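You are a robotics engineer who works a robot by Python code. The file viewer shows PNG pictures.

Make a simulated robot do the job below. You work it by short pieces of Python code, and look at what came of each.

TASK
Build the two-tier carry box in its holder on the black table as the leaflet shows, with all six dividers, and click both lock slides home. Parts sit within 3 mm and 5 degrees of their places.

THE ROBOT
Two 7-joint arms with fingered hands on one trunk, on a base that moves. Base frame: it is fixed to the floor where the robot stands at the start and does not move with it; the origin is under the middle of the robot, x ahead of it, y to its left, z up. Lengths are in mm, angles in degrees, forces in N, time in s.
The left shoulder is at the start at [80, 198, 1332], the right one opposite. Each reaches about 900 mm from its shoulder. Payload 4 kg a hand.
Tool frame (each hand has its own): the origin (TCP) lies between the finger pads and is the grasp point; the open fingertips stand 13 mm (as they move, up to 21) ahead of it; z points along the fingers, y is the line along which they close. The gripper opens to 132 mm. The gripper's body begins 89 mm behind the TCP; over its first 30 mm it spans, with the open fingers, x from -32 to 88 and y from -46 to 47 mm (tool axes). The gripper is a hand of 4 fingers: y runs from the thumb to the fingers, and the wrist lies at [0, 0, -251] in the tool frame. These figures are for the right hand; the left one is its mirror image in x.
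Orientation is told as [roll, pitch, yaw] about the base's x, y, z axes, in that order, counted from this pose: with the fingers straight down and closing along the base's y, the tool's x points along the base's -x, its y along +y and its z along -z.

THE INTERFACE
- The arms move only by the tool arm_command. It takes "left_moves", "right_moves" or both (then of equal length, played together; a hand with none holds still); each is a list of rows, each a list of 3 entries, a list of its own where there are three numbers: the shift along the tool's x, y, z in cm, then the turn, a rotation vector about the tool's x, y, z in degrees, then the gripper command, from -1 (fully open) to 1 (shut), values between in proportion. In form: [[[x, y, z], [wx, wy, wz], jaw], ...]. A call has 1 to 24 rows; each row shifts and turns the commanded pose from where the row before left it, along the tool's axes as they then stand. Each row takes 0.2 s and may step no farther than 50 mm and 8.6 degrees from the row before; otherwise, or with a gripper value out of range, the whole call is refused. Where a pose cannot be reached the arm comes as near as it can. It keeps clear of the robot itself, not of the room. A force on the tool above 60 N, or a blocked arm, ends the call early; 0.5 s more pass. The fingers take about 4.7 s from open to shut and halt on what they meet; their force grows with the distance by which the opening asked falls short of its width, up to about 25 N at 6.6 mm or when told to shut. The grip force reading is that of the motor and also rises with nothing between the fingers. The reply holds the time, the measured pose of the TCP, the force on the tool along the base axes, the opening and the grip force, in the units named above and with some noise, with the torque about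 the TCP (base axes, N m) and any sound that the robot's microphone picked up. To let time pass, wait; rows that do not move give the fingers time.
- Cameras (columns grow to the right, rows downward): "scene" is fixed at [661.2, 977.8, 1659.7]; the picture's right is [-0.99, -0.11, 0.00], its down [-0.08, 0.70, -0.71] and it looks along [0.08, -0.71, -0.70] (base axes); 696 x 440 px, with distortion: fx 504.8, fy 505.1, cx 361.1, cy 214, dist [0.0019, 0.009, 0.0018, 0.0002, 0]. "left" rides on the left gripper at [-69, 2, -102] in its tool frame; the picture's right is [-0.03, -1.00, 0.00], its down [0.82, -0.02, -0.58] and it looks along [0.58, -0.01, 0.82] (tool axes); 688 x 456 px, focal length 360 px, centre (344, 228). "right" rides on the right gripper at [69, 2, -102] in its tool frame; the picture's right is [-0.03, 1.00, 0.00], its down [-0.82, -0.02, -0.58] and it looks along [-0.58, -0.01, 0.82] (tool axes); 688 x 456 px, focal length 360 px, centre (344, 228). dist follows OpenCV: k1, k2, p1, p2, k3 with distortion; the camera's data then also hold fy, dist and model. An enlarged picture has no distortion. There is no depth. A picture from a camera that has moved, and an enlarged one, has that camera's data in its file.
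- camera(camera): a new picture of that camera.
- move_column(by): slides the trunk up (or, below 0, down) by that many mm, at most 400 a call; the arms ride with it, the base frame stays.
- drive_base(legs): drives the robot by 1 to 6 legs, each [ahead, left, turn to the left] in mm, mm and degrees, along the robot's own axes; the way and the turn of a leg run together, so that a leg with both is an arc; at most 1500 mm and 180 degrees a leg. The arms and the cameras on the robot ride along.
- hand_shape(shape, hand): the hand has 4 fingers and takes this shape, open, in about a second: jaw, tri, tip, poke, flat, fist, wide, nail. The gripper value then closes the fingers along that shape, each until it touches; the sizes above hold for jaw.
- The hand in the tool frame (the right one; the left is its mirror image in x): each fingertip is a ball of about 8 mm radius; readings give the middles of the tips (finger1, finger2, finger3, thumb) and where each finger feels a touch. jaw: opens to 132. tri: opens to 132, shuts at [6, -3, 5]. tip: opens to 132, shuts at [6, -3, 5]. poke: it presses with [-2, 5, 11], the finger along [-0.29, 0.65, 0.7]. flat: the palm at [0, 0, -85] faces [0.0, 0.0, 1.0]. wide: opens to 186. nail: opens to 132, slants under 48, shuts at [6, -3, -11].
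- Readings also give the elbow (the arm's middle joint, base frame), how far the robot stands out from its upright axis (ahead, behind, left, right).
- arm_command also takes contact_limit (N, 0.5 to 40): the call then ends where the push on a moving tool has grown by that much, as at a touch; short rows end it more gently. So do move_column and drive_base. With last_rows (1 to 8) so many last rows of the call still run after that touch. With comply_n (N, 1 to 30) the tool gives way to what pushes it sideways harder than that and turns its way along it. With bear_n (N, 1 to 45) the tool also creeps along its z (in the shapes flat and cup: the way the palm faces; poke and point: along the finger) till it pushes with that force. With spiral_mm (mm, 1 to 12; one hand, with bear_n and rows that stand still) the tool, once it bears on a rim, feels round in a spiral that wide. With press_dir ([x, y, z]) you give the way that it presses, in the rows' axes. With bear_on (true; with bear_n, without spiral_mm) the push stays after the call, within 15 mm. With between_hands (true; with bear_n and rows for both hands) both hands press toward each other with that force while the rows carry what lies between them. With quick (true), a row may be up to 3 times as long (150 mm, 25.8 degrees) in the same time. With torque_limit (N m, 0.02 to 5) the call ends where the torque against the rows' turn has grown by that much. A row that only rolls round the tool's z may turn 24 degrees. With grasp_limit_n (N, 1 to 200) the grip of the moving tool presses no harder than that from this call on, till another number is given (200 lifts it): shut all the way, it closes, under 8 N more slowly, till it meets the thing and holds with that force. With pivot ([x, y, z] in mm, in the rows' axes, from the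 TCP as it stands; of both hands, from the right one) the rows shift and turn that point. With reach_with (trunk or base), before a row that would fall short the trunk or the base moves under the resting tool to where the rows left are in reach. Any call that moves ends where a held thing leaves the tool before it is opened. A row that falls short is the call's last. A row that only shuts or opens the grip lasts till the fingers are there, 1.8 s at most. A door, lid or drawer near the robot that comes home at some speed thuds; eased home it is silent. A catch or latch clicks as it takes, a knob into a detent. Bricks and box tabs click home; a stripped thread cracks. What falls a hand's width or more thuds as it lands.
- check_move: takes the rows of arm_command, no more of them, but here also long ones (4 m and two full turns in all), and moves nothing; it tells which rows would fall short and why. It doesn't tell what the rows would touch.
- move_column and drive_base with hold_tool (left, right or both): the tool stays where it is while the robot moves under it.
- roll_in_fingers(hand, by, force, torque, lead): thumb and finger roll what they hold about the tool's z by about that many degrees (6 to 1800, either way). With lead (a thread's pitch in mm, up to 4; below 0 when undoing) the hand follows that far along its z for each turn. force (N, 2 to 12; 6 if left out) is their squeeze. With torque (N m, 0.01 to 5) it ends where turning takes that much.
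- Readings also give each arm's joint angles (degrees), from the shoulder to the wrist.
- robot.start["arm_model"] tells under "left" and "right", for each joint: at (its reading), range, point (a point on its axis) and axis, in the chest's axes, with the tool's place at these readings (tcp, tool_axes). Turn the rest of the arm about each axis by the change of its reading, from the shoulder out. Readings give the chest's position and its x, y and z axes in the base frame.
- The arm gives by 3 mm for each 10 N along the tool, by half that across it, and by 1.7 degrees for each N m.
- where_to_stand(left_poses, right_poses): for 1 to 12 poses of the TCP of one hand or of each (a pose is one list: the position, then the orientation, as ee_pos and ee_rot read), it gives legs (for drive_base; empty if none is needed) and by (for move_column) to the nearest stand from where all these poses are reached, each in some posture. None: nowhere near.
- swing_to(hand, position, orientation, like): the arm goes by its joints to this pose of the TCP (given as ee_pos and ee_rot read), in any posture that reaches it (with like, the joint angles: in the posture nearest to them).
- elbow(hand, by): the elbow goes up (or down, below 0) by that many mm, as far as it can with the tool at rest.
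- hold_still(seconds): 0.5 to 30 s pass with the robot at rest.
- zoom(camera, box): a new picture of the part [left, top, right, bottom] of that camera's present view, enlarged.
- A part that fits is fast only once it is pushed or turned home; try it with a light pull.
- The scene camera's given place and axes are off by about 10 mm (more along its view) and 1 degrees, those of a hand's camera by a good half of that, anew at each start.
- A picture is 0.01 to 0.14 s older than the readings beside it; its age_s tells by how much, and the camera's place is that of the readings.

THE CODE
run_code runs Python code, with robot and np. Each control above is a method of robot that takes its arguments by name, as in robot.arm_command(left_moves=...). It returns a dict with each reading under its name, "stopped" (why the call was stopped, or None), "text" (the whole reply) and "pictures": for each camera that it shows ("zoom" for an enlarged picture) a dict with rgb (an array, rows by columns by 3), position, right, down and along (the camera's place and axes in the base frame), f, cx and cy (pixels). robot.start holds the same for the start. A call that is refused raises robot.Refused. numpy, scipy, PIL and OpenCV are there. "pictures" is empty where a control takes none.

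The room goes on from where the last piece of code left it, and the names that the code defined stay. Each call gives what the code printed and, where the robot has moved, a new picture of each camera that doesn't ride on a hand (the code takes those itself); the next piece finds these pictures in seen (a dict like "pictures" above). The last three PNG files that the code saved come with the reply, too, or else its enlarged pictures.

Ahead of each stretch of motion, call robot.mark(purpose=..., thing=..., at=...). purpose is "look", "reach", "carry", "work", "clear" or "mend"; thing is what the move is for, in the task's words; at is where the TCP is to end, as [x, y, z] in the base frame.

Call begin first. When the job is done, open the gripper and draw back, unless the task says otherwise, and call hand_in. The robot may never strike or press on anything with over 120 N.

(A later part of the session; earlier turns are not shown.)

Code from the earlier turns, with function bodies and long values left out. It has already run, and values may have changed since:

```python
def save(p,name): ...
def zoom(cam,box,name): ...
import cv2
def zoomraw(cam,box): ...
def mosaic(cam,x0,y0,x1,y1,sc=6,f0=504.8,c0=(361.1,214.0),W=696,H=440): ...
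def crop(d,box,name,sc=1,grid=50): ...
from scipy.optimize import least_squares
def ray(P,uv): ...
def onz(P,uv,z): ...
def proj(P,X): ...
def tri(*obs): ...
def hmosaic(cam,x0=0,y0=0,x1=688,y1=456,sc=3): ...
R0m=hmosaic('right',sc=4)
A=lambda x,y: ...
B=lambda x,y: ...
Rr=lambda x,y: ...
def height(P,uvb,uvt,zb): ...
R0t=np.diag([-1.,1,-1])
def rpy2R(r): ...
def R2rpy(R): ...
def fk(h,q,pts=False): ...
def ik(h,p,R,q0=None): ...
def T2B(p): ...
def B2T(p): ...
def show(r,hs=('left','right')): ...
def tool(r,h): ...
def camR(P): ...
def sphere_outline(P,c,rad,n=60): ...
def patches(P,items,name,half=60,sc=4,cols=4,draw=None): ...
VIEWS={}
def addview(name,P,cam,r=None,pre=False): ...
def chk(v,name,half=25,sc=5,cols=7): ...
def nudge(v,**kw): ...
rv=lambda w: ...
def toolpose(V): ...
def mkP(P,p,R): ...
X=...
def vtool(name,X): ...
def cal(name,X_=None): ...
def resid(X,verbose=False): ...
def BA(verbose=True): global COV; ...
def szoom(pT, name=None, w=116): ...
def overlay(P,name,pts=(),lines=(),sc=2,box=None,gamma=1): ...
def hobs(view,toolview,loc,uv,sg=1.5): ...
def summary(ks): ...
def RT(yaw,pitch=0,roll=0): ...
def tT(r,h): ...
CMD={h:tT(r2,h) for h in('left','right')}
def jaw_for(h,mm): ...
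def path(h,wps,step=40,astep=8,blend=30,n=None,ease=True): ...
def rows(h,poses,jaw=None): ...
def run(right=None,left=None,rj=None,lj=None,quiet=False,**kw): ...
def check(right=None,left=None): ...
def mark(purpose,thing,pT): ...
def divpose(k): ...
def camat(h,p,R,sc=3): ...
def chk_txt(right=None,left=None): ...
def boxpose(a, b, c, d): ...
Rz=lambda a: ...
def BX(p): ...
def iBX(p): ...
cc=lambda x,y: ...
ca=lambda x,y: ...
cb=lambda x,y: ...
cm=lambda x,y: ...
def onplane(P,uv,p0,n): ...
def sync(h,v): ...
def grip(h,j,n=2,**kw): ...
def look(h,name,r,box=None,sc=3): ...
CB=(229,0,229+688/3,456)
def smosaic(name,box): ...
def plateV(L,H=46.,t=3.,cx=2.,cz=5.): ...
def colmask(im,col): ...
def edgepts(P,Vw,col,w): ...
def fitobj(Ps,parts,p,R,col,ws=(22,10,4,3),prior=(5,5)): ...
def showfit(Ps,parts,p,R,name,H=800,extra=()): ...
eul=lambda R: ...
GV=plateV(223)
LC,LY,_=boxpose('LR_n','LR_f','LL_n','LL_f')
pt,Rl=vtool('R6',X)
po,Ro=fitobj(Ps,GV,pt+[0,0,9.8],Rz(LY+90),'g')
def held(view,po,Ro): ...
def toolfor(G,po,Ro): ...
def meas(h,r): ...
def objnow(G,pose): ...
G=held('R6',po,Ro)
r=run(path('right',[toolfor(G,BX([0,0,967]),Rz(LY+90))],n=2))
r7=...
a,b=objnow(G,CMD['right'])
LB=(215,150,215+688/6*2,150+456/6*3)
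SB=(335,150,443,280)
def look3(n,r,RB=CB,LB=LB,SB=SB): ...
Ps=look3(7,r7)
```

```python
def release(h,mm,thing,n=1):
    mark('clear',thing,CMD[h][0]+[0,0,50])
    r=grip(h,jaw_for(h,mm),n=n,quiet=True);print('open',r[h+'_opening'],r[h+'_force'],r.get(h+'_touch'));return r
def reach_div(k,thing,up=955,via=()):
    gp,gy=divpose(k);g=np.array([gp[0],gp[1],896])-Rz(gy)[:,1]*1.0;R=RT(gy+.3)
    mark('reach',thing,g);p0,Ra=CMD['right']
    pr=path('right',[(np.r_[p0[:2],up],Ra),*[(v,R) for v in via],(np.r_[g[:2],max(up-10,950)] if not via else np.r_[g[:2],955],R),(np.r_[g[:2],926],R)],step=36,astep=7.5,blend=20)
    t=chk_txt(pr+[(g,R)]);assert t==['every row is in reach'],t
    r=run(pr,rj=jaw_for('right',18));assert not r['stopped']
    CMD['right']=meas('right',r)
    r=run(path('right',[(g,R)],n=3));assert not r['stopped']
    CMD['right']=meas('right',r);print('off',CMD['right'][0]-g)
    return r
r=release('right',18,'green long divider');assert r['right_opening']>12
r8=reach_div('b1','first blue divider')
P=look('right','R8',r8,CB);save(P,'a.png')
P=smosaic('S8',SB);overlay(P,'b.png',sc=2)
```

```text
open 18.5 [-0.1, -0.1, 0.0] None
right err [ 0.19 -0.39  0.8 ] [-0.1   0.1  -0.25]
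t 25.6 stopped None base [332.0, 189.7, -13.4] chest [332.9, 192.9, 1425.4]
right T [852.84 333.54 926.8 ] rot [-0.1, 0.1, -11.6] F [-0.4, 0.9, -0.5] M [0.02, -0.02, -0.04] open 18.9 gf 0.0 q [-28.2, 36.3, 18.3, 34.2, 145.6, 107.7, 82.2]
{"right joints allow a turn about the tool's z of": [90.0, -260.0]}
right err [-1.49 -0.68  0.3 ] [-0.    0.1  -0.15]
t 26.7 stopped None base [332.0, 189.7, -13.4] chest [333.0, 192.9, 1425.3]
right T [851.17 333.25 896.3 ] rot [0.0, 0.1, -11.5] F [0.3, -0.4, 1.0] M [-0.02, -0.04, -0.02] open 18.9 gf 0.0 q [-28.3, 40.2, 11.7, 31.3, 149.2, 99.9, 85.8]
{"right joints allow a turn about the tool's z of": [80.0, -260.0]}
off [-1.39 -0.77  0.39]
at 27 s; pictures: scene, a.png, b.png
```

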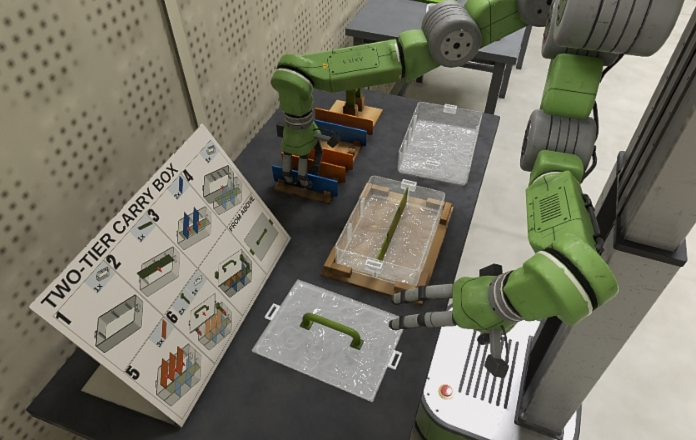

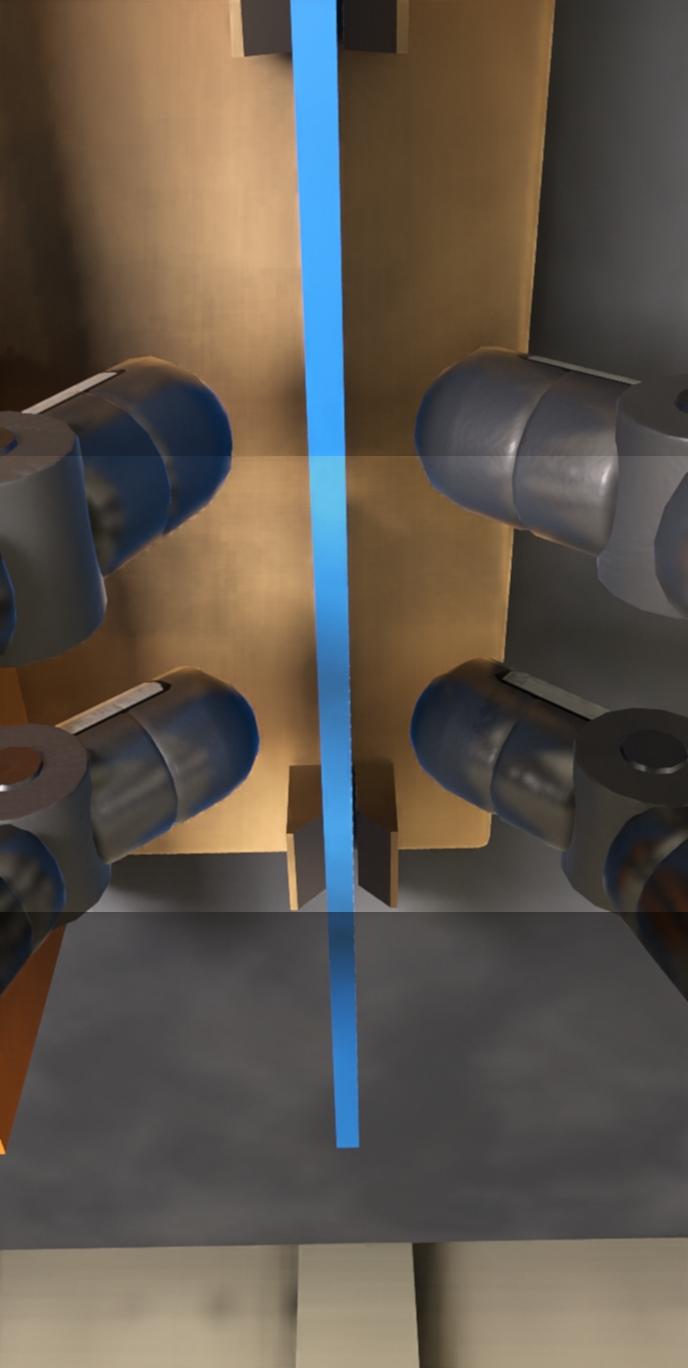

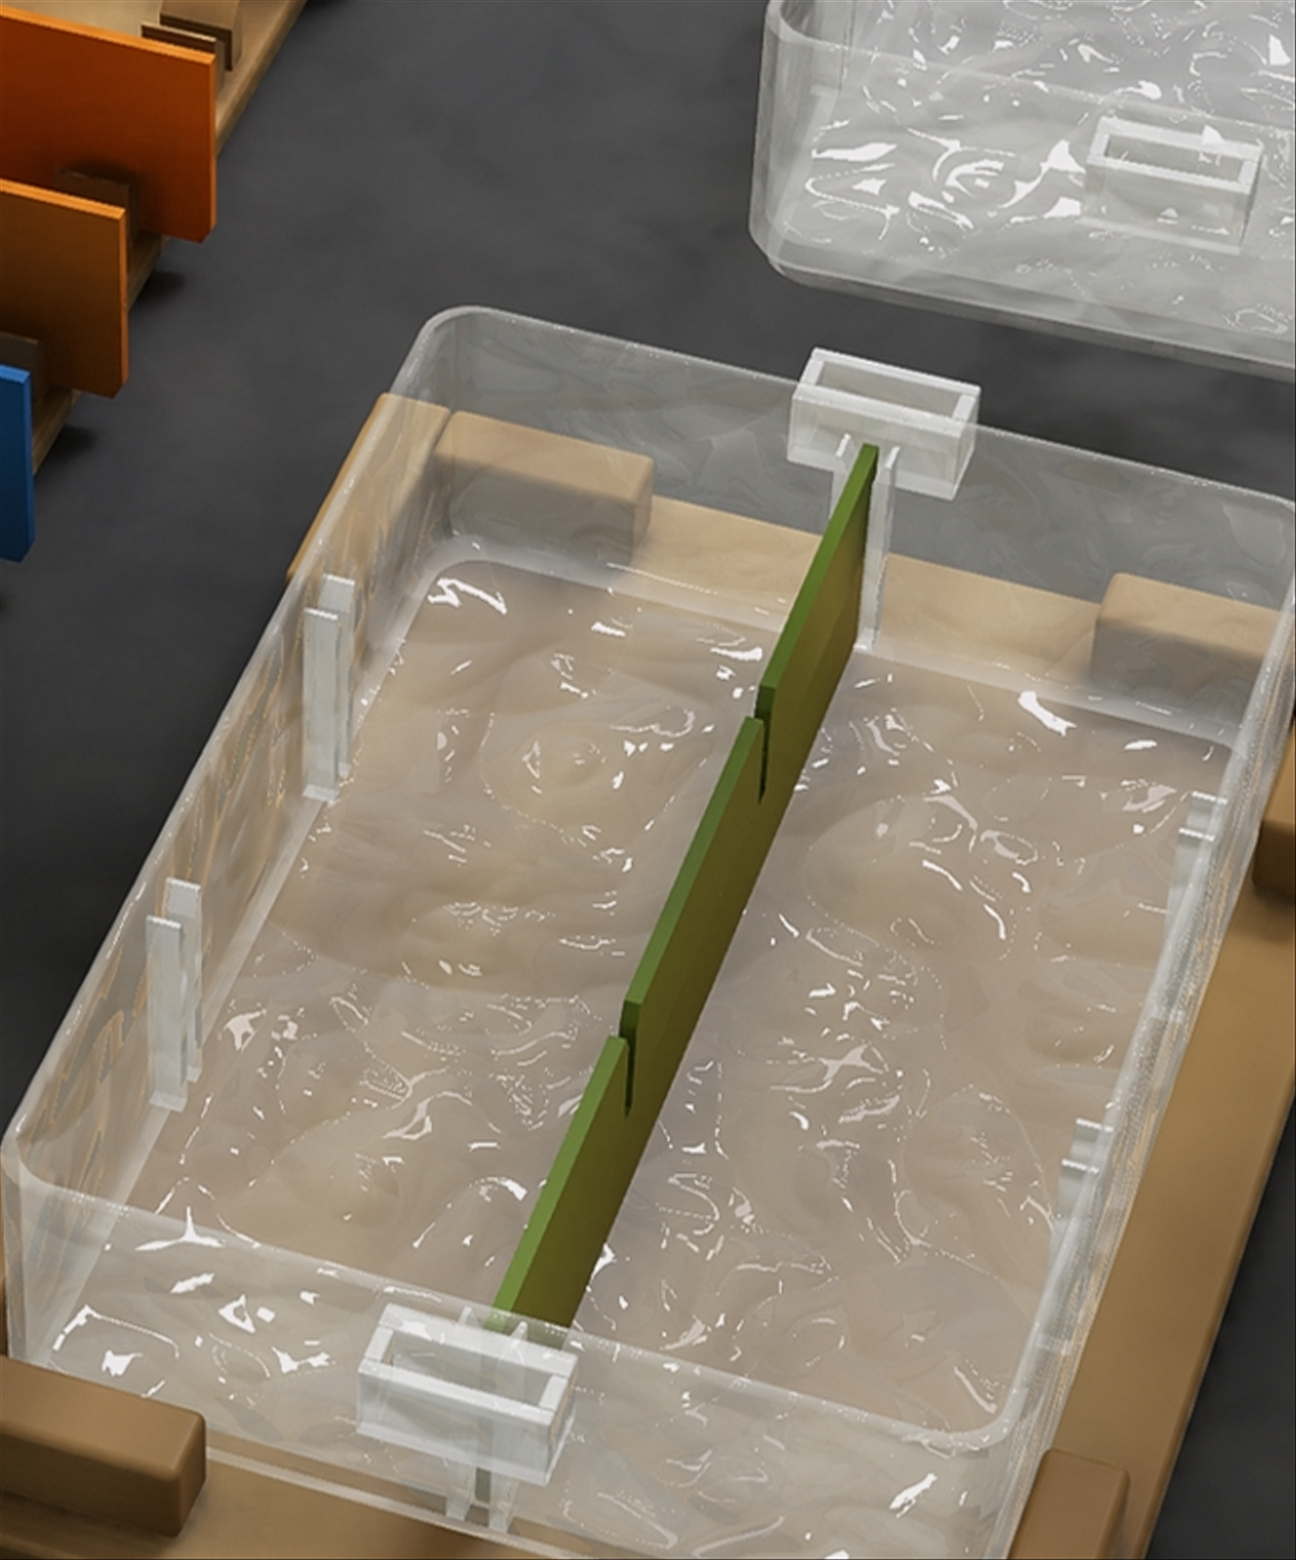

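```python
LM=[((372,62),852),((395,148),860),((432,228),878),((1135,212),860),((1168,163),860),((335,462),878),((150,855),860),((80,985),860),((120,1035),878),((1212,228),878)]
P6=cal('L6');LM3=[onz(P6,uv,z) for uv,z in LM]
def refine_left(name):
    P=cal(name);g0=cv2.cvtColor(P6['rgb'],cv2.COLOR_RGB2GRAY).astype(np.float32);g1=cv2.cvtColor(P['rgb'],cv2.COLOR_RGB2GRAY).astype(np.float32);ob=[]
    for (uv,_),Q in zip(LM,LM3):
        q=proj(P,Q)
        if not(45<q[0]<g1.shape[1]-45 and 45<q[1]<g1.shape[0]-45): continue
        T=cv2.getRectSubPix(g0,(49,49),tuple(map(float,uv)));Wd=cv2.getRectSubPix(g1,(89,89),tuple(map(float,q)))
        c=cv2.matchTemplate(Wd,T,cv2.TM_CCOEFF_NORMED);c=cv2.resize(c,None,fx=5,fy=5,interpolation=cv2.INTER_CUBIC);_,mx,_,loc=cv2.minMaxLoc(c)
        if mx>.85: ob.append((Q,q+(np.array(loc)-2)/5-20))
    def f(x):
        X['v_'+name]=x;P=cal(name);return np.r_[x/[.6,.6,.6,.08,.08,.08],np.ravel([proj(P,Q)-q for Q,q in ob])/.5]
    s=least_squares(f,np.zeros(6),loss='soft_l1');X['v_'+name]=s.x
    VIEWS[name]['tp']=(VIEWS[name]['tp'][0]+s.x[:3],rv(s.x[3:])@VIEWS[name]['tp'][1]);del X['v_'+name]
    print('left refined',len(ob),s.x,'res %.2f'%(np.abs(s.fun[6:]).mean()*.5))
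    return cal(name)
DV=plateV(162.7,46.3)
def carry_div(n,thing,v,col,ztop,zhover,BXf=None,yaw=None,lift=None):
    global G,Ps
    BXf=BXf or BX;yaw=LY if yaw is None else yaw
    r=grip('right',1,n=1,quiet=True);print('grip',r['right_opening'],r['right_finger_force'],r.get('right_touch'),r['right_force'])
    assert r['right_finger_force']>15 and r.get('right_touch')
    p0,Ra=CMD['right'];tgt=BXf([0,v-1,zhover])
    mark('carry',thing,BXf([0,v-1,ztop-9.5]))
    zt=zhover+12
    pr=path('right',[(np.r_[p0[:2],lift or zt],Ra),(np.r_[tgt[:2],zt],RT(yaw+.3)),(tgt,None)],step=34,astep=7,blend=20)
    t=chk_txt(pr);assert t==['every row is in reach'],t
    r=run(pr);assert not r['stopped']
    Ps=look3(n,r,LB=LB,SB=SB);Ps[1]=refine_left('L%s'%n);sync('right','R%s'%n)
    pt,Rl=CMD['right']
    po,Ro=fitobj(Ps,DV,pt+Rl@[0,1,-9.5],Rl@R0t,col)
    G=held('R%s'%n,po,Ro)
    print('obj',(po-BXf([0,0,0]))@Rz(yaw),eul(Rz(yaw).T@Ro),'in tool',G[0],eul(R0t@G[1]))
    showfit(Ps,DV,po,Ro,'a.png')
carry_div(9,'first blue divider',-40,'b',908,964)
```

```text
grip 0.6 25.3 [[18.3, 0.9, 4.9], [-18.5, 1.5, 5.2], [-18.3, -1.1, 5.4], [18.1, -1.9, 5.1]] [-0.5, -0.5, 0.0]
right err [-0.05  1.27 -1.5 ] [ 0.   -0.1   0.08]
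t 30.7 stopped None base [332.0, 189.7, -13.4] chest [332.9, 193.5, 1424.8]
right T [616.28 369.28 962.5 ] rot [0.0, -0.1, -11.5] F [0.6, 0.5, -0.2] M [0.02, -0.05, 0.0] open 1.0 gf 24.9 q [-49.5, -11.6, 49.1, 71.4, 126.0, 139.9, 83.8]
{'right_touch': [[18.0, 0.7, 4.0], [-18.3, 1.1, 4.4], [-17.8, -2.3, 4.5], [18.4, -2.7, 4.5]], "right joints allow a turn about the tool's z of": [100.0, -270.0]}
left refined 8 [ 0.04 -0.37  0.16  0.03 -0.01  0.01] res 0.18
n [44, 96, 65] med res 0.26 dx [ 0.89 -0.81  1.33 -1.88 -0.51 -0.81]
obj [  0.85 -39.14 972.85] [-1.92 -0.58 -0.45] in tool [ -0.87   0.16 -10.82] [-1.9  -0.47 -0.8 ]
at 31 s; pictures: scene, a.png
```

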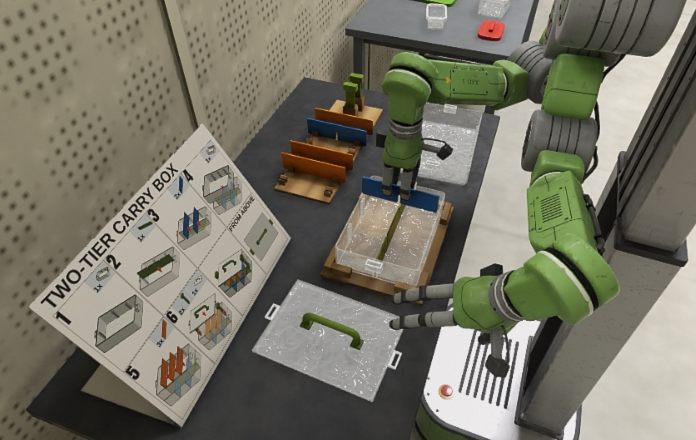

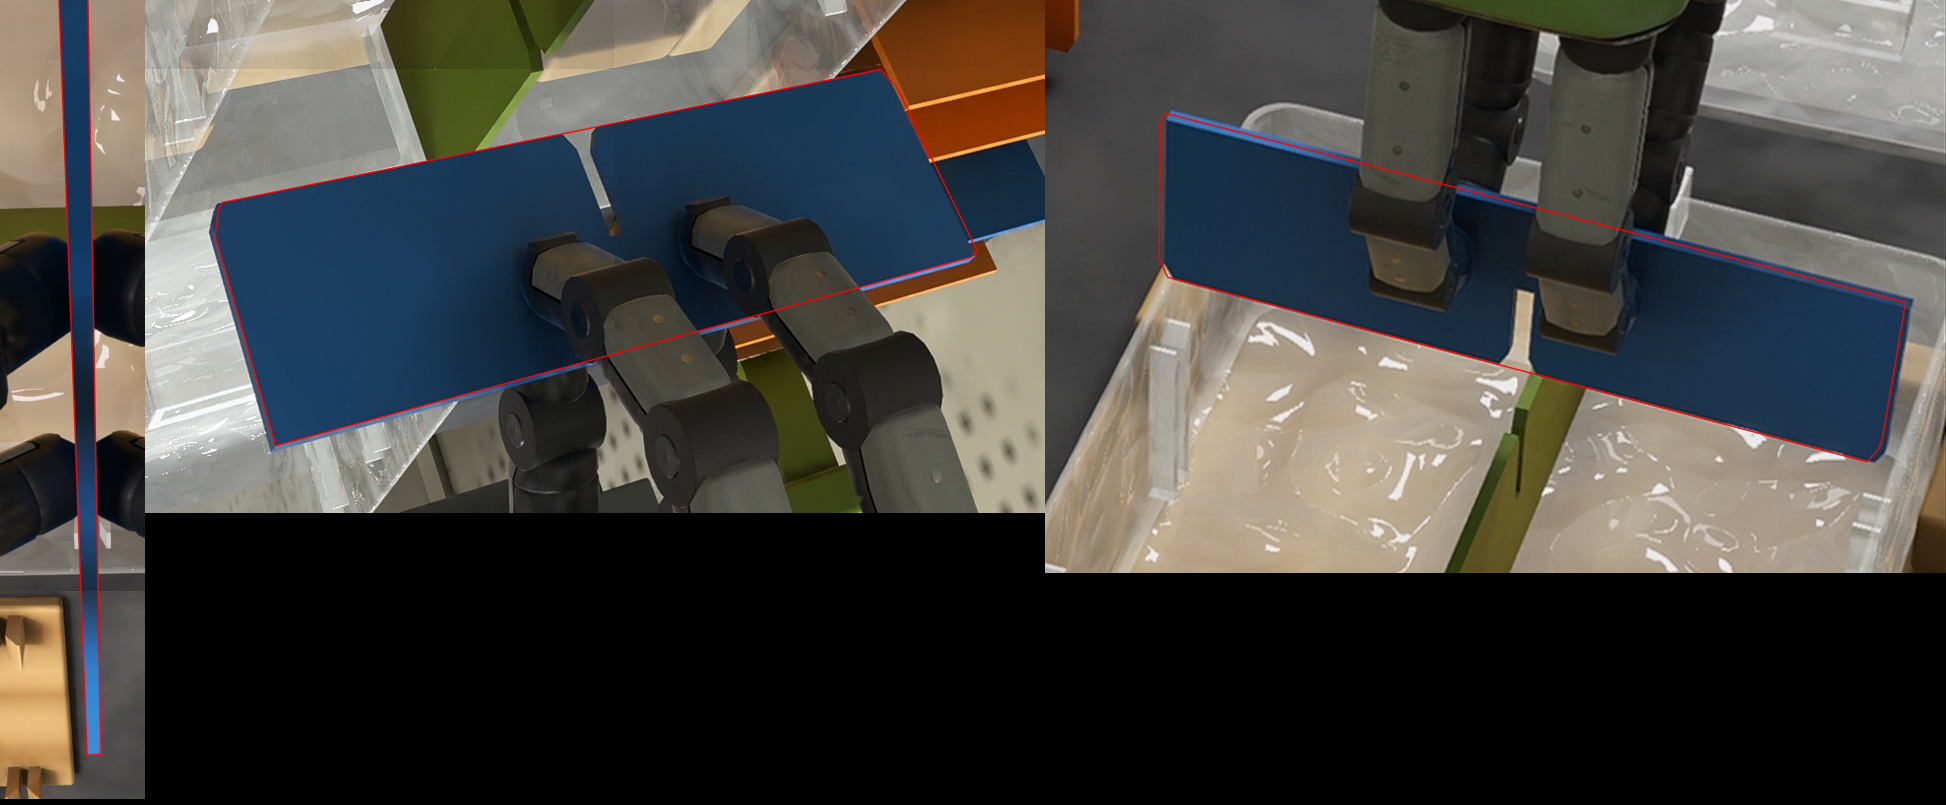

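```python
DV=plateV(163.3,47.2)
po,Ro=objnow(G,CMD['right']);po,Ro=fitobj(Ps,DV,po+[-.4,0,.9],Ro,'b',ws=(8,4,3));G=held('R9',po,Ro)
print(iBX(po),eul(Rz(LY).T@Ro));showfit(Ps,DV,po,Ro,'b.png')
def insert_div(n,v,ztop,BXf=None,yaw=None,lim=5):
    global Ps
    BXf=BXf or BX;yaw=LY if yaw is None else yaw
    rel=lambda a,b:((a-BXf([0,0,0]))@Rz(yaw),eul(Rz(yaw).T@b))
    r=run(path('right',[toolfor(G,BXf([0,v,ztop+59]),Rz(yaw))],n=2),quiet=True)
    CMD['right']=meas('right',r);a,b=objnow(G,CMD['right']);print('obj',*rel(a,b),r['right_force'])
    r=run(path('right',[toolfor(G,BXf([0,v,ztop+56]),Rz(yaw)),toolfor(G,BXf([0,v,ztop-1.2]),Rz(yaw))],step=4.5,blend=1,ease=False),contact_limit=lim)
    CMD['right']=meas('right',r);a,b=objnow(G,CMD['right']);print('obj',*rel(a,b))
    Ps=look3(n,r,LB=LB,SB=SB);showfit(Ps,DV,a,b,'a.png')
insert_div(10,-40,908.8)
```

```text
n [46, 77, 95] med res 0.29 dx [-0.83 -0.01 -0.    0.09  0.07 -0.01]
[ -0.37 -39.12 973.75] [-1.83 -0.51 -0.46]
obj [  0.15 -41.63 968.98] [-0.24  0.29  0.07] [0.8, 0.3, -0.4]
right err [0.31 0.53 0.92] [0.38 0.14 0.16]
t 34.8 stopped None base [332.0, 189.7, -13.4] chest [330.2, 193.0, 1425.6]
right T [616.89 369.73 896.8 ] rot [2.2, 0.5, -10.9] F [-0.4, -0.7, 2.4] M [0.05, 0.0, 0.0] open 1.0 gf 25.2 q [-48.2, -10.2, 40.2, 69.9, 139.7, 122.1, 94.1]
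{'right_touch': [[18.2, 1.9, 4.3], [-18.1, 0.5, 3.5], [-18.3, -2.5, 4.3], [17.9, -2.0, 4.2]], "right joints allow a turn about the tool's z of": [80.0, -270.0]}
obj [  0.85 -39.68 908.63] [0.35 0.04 0.11]
at 35 s; pictures: scene, b.png, a.png
```

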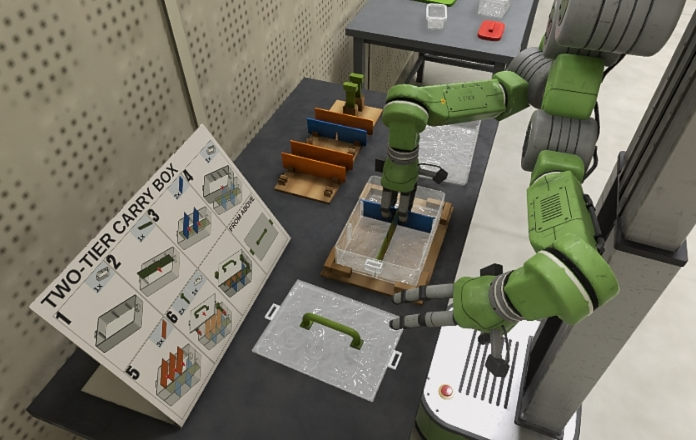

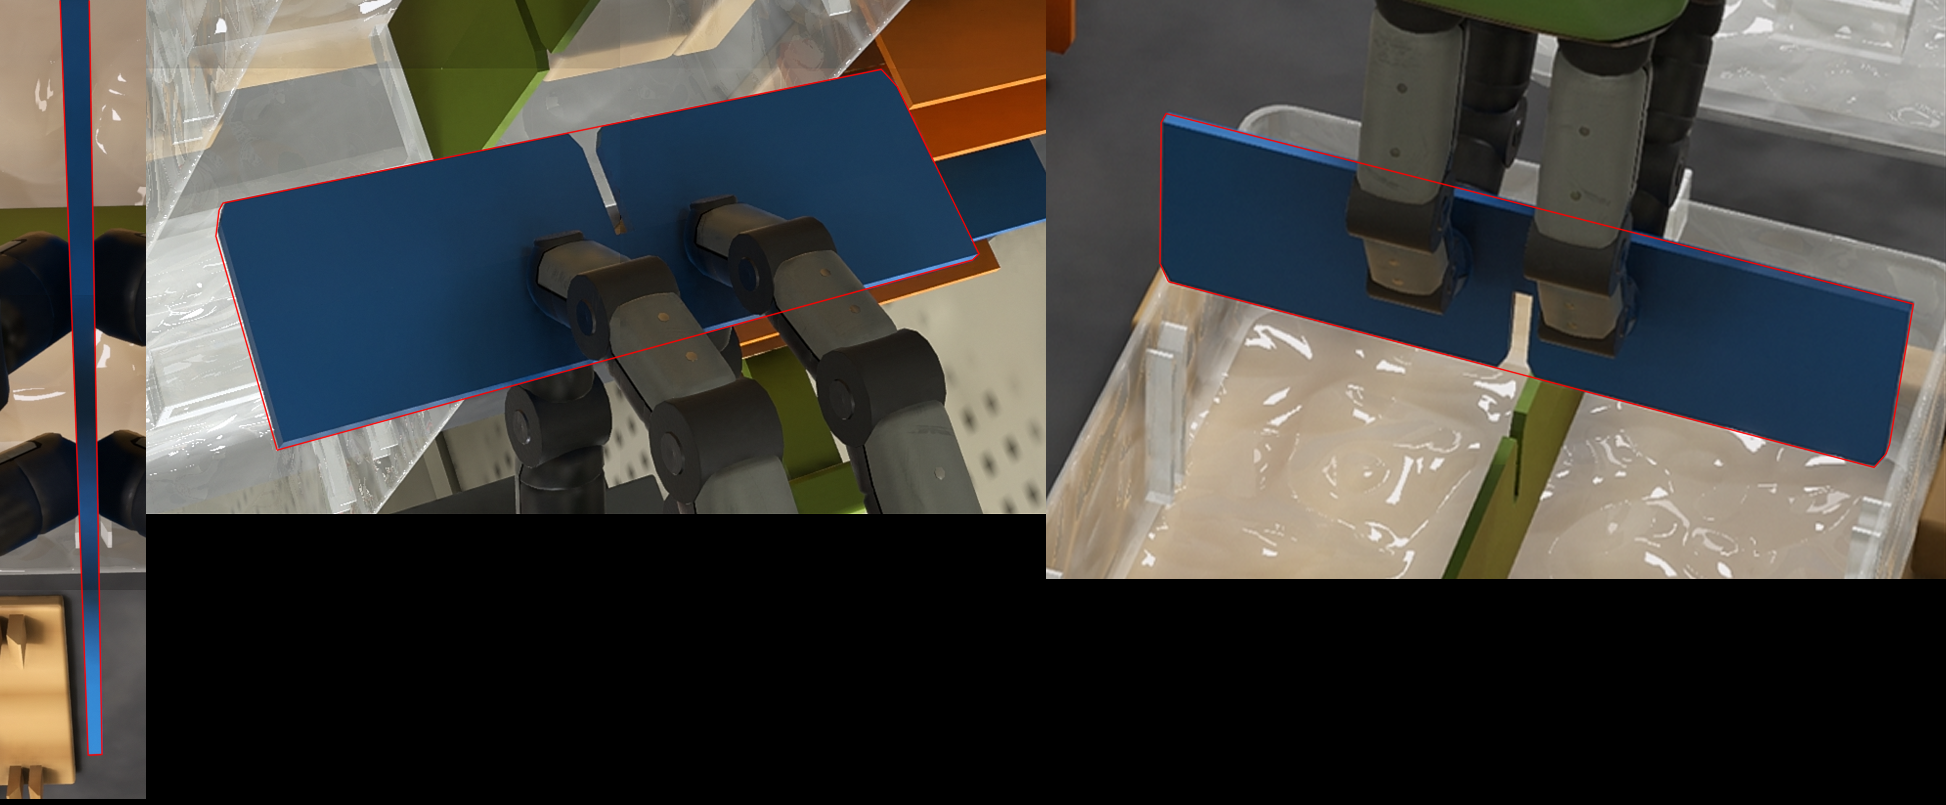

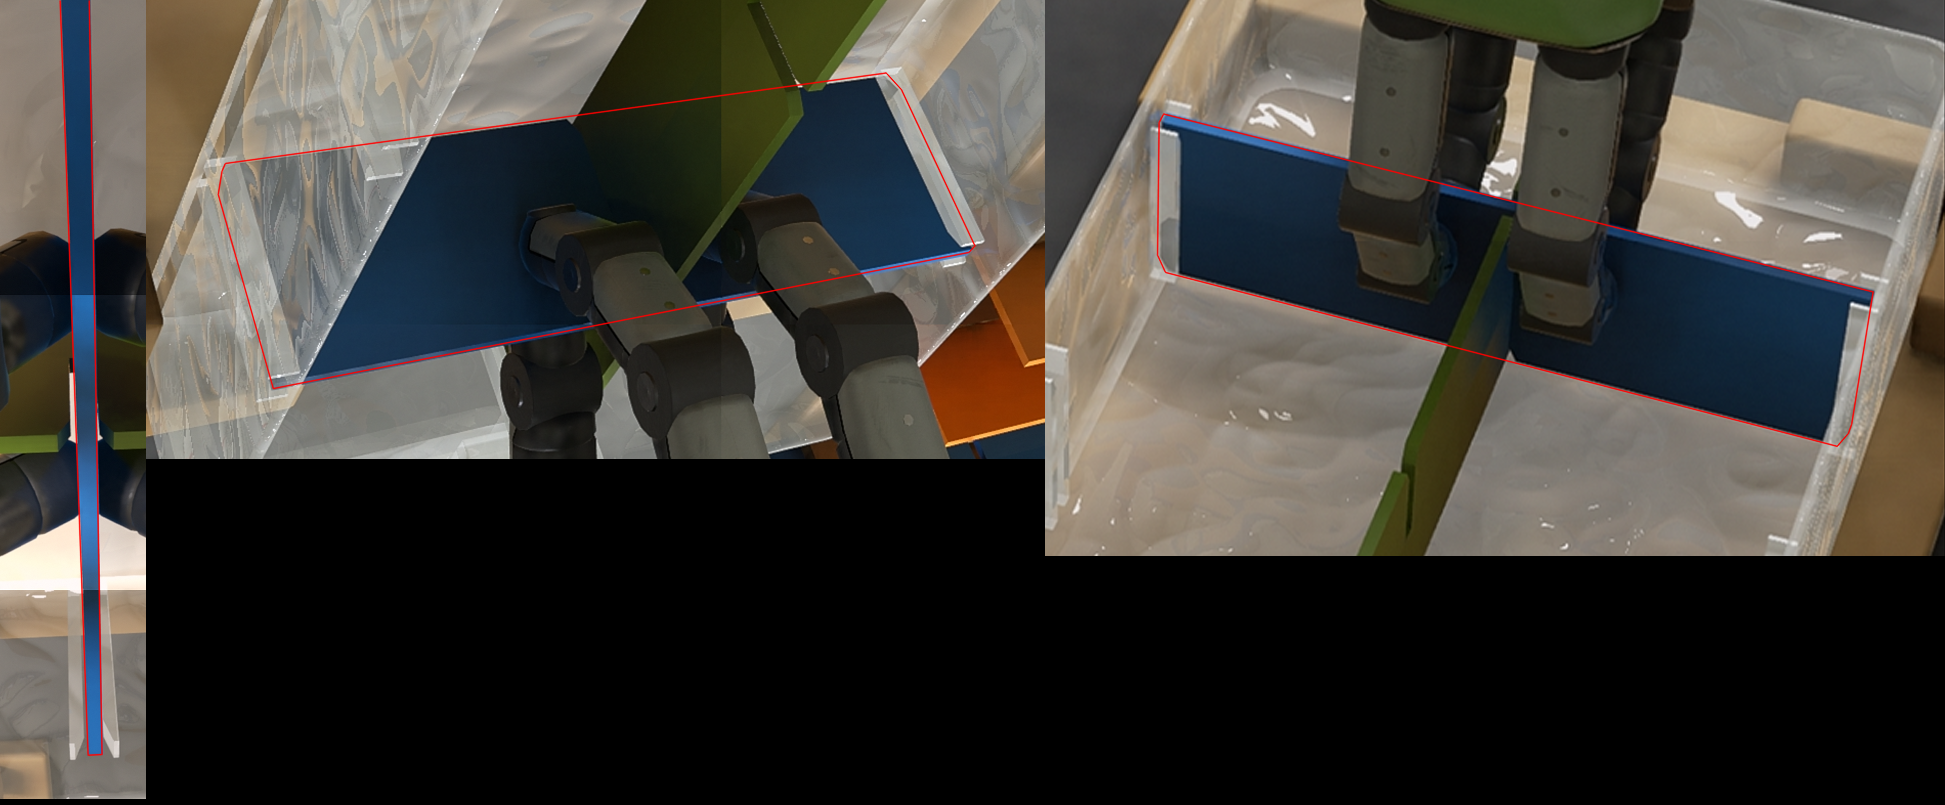

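```python
r=release('right',18,'first blue divider');assert r['right_opening']>12
r=reach_div('b2','second blue divider')
assert np.abs(r['right_force']).max()<2.5 and not r.get('right_touch')
carry_div(11,'second blue divider',40,'b',908.8,964)
```

```text
open 17.9 [0.3, 0.0, -0.4] None
right err [-0.79 -1.86 -0.5 ] [ 0.3   0.01 -0.2 ]
t 39.3 stopped None base [332.0, 189.7, -13.4] chest [331.8, 193.2, 1428.7]
right T [856.8  132.05 925.5 ] rot [0.3, 0.0, -11.8] F [-0.5, 0.3, -0.7] M [0.01, -0.01, 0.01] open 17.5 gf 0.1 q [-7.5, 14.8, 35.1, 45.5, 140.9, 117.1, 56.8]
{"right joints allow a turn about the tool's z of": [120.0, -230.0]}
right err [-0.1  -0.87  1.7 ] [-0.5  -0.12  0.3 ]
t 40.2 stopped None base [332.0, 189.7, -13.4] chest [331.9, 193.1, 1428.7]
right T [857.49 133.03 897.7 ] rot [-0.5, -0.1, -11.3] F [-0.7, 0.4, 0.1] M [0.02, -0.03, 0.02] open 17.5 gf 0.0 q [-7.7, 17.2, 30.0, 43.8, 143.7, 110.8, 59.8]
{"right joints allow a turn about the tool's z of": [110.0, -240.0]}
off [ 0.1  -0.83  1.26]
grip 0.2 24.8 [[18.0, 2.8, 5.3], [-18.0, 1.6, 5.0], [-18.5, -0.8, 5.4], [18.4, 0.2, 3.2]] [0.0, -0.1, -0.1]
right err [0.61 1.65 1.6 ] [ 0.3   0.01 -0.32]
t 45.4 stopped None base [332.0, 189.7, -13.4] chest [331.8, 194.8, 1427.9]
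right T [614.96 449.63 965.6 ] rot [0.3, 0.0, -11.9] F [0.2, -0.2, -0.3] M [0.04, 0.03, 0.01] open 0.2 gf 25.2 q [-56.0, 5.0, 38.9, 62.7, 129.6, 135.2, 94.1]
{'right_touch': [[18.2, 2.1, 5.0], [-17.6, 1.6, 5.7], [-17.8, -1.4, 4.6], [18.6, -1.3, 3.5]], "right joints allow a turn about the tool's z of": [80.0, -280.0]}
left refined 8 [ 0.05 -0.37  0.04 -0.01 -0.06 -0.01] res 0.42
n [36, 98, 69] med res 0.44 dx [ 0.25  0.16 -0.27 -0.18  0.14 -0.61]
obj [  0.86  41.43 975.2 ] [ 0.11  0.12 -0.62] in tool [-0.25  1.15 -9.23] [-0.18  0.14 -0.61]
at 45 s; pictures: scene, a.png
```

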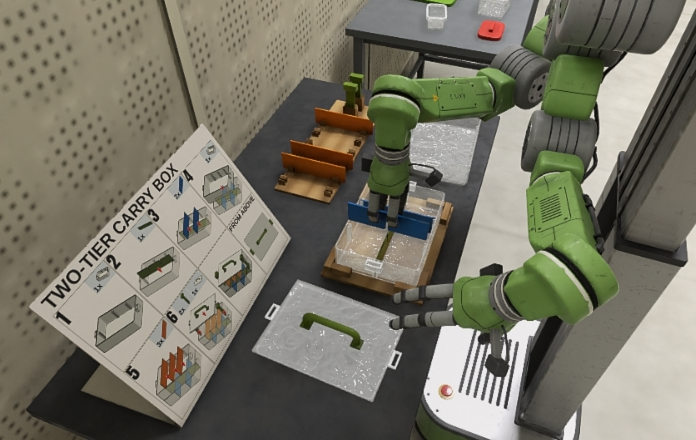

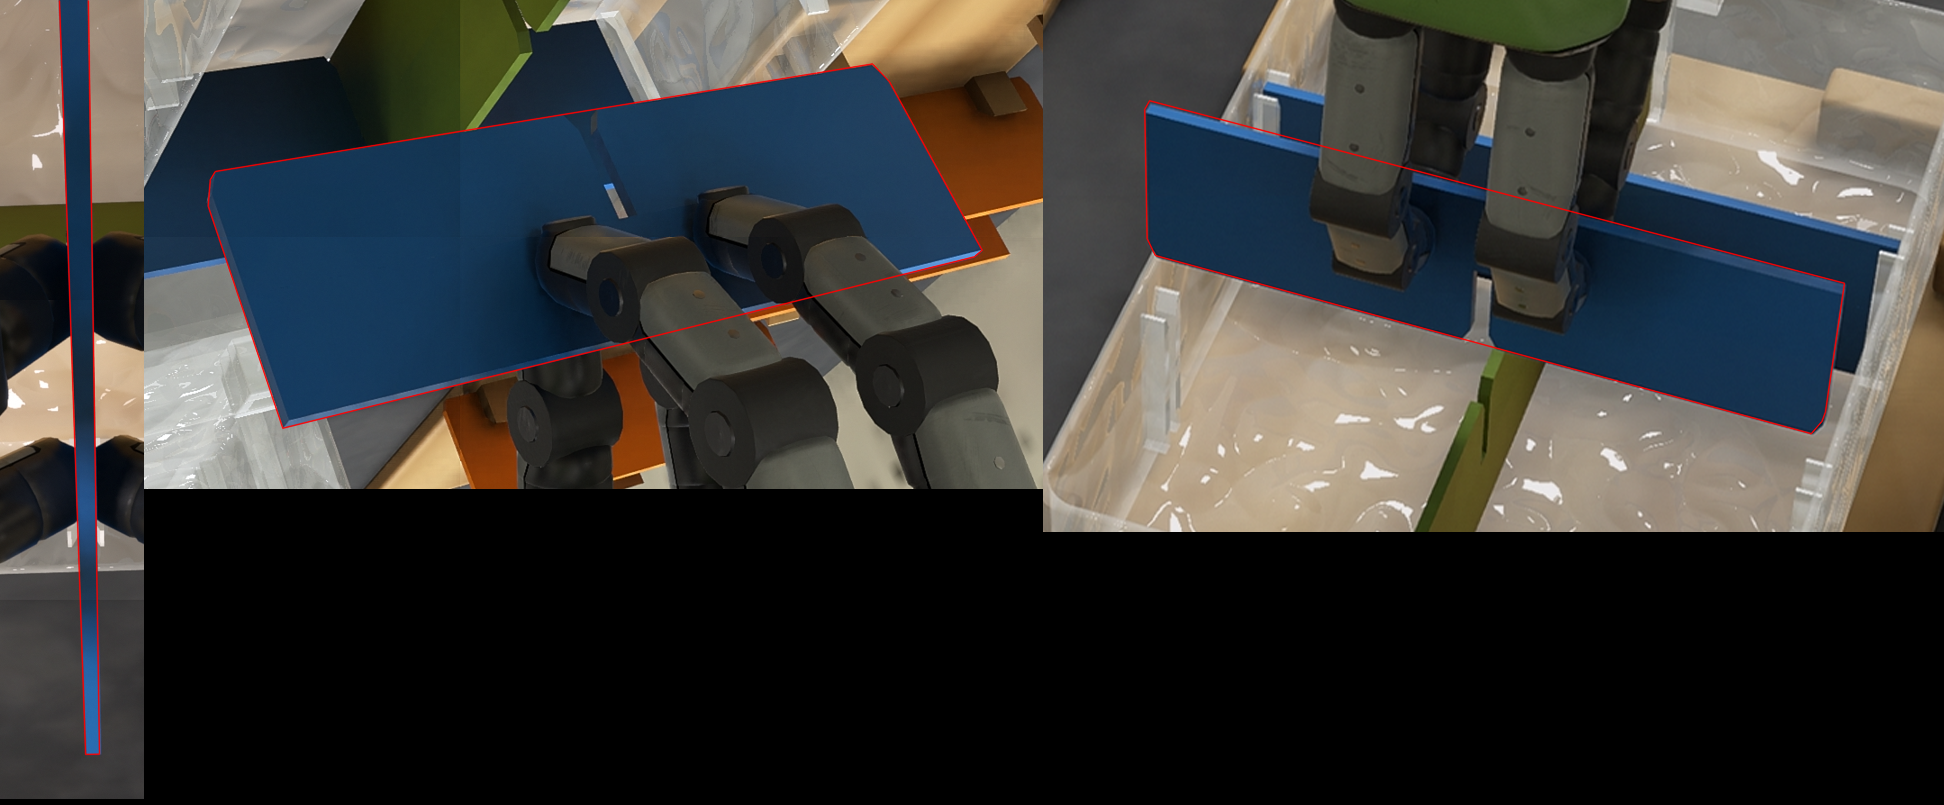

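```python
insert_div(12,40,908.8)
```

```text
obj [ -0.28  40.36 967.43] [ 0.06  0.14 -0.1 ] [0.3, 0.0, 0.0]
right err [0.48 1.49 0.83] [ 0.03 -0.16  0.17]
t 49.3 stopped None base [332.0, 189.7, -13.4] chest [331.5, 195.1, 1428.0]
right T [614.61 449.34 899.2 ] rot [0.2, -0.3, -11.1] F [-1.1, -0.1, 2.8] M [-0.01, 0.02, -0.03] open 0.2 gf 25.2 q [-56.0, 7.9, 28.1, 61.5, 139.0, 119.9, 102.9]
{'right_touch': [[18.2, 2.3, 4.4], [-18.5, 1.7, 5.5], [-17.8, -1.7, 5.4], [17.4, -1.1, 3.6]], "right joints allow a turn about the tool's z of": [70.0, -280.0]}
obj [  0.59  40.39 908.6 ] [ 0.02 -0.19  0.19]
at 49 s; pictures: scene, a.png
```

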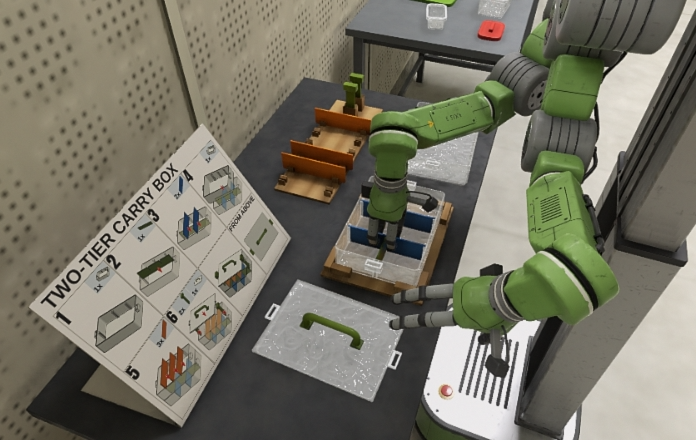

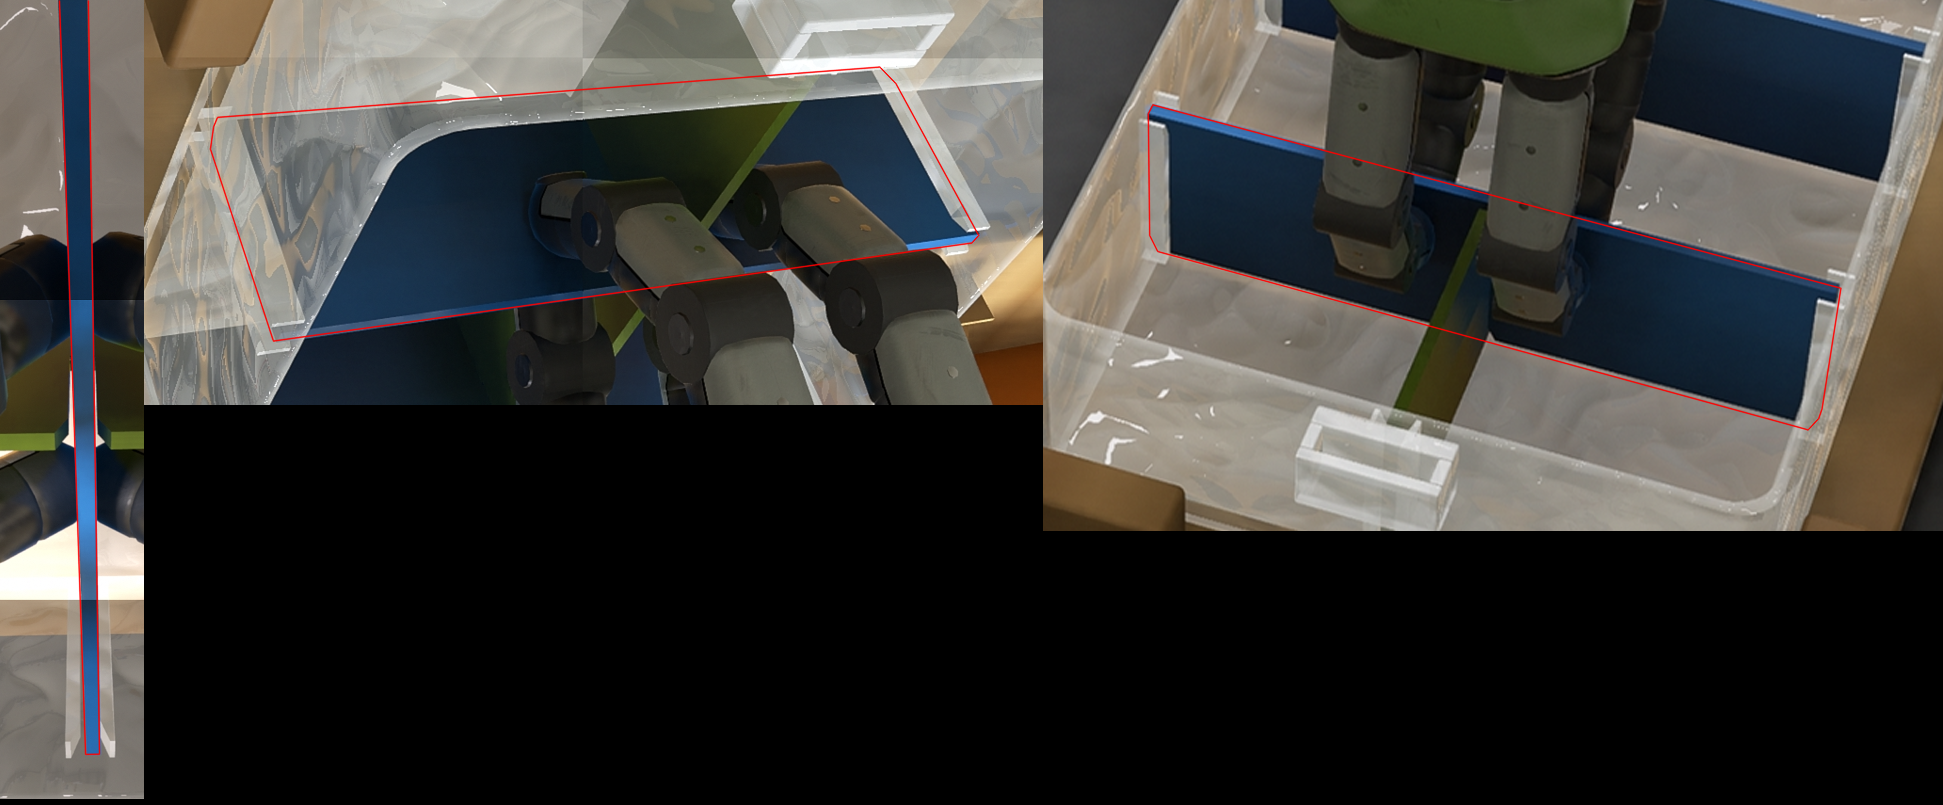

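```python
def intool(v,uv,x,tv=None):
    p,R=vtool(tv or v,X);return R.T@(onplane(cal(v),uv,p+R[:,0]*x,R[:,0])-p)
print('DIP',intool('R2',(1903,419),27),intool('R3',(1467,400),27),intool('R6',(1295,400),27))
print('PIP',intool('R3',(1841,588),28.5),intool('R6',(1642,569),28.5),intool('R3',(385,1030),-7.5),intool('R6',(543,999),-7.5))
print('S6',[intool('S6',uv,-28,'R6') for uv in((263,330),(408,367),(222,250),(459,307))])
print('open',[intool('S2',np.array(uv)/2.5,x,'L2') for uv,x in(((886,1040),27),((938,757),28.5),((626,680),-7.5),((1249,183),28.5))])
UC,UY,_=boxpose('UR_n','UR_f','UL_n','UL_f');print(UC,UY)
P=szoom(UC+[0,110,-40]);overlay(P,'a.png',sc=2.5)
crop(R0m,[1420,1100,1900,1400],'b.png',sc=3.5,grid=20)
```

```text
DIP [ 27.    69.96 -17.21] [ 27.    38.61 -10.68] [27.   24.7  -9.59]
PIP [ 28.5   47.71 -44.51] [ 28.5   37.92 -41.8 ] [ -7.5  -47.63 -44.06] [ -7.5 -36.5 -41.5]
S6 [array([-28.  , -24.29, -10.94]), array([-28.  ,  24.55, -10.55]), array([-28.  , -38.97, -41.64]), array([-28.  ,  38.96, -41.94])]
open [array([ 27.  ,  69.87, -17.07]), array([ 28.5 ,  61.18, -51.96]), array([ -7.5 ,  63.35, -53.87]), array([ 28.5 , -56.02, -51.85])]
[596.36  78.27 912.43] 4.482904741127044
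at 49 s; pictures: a.png, b.png
```

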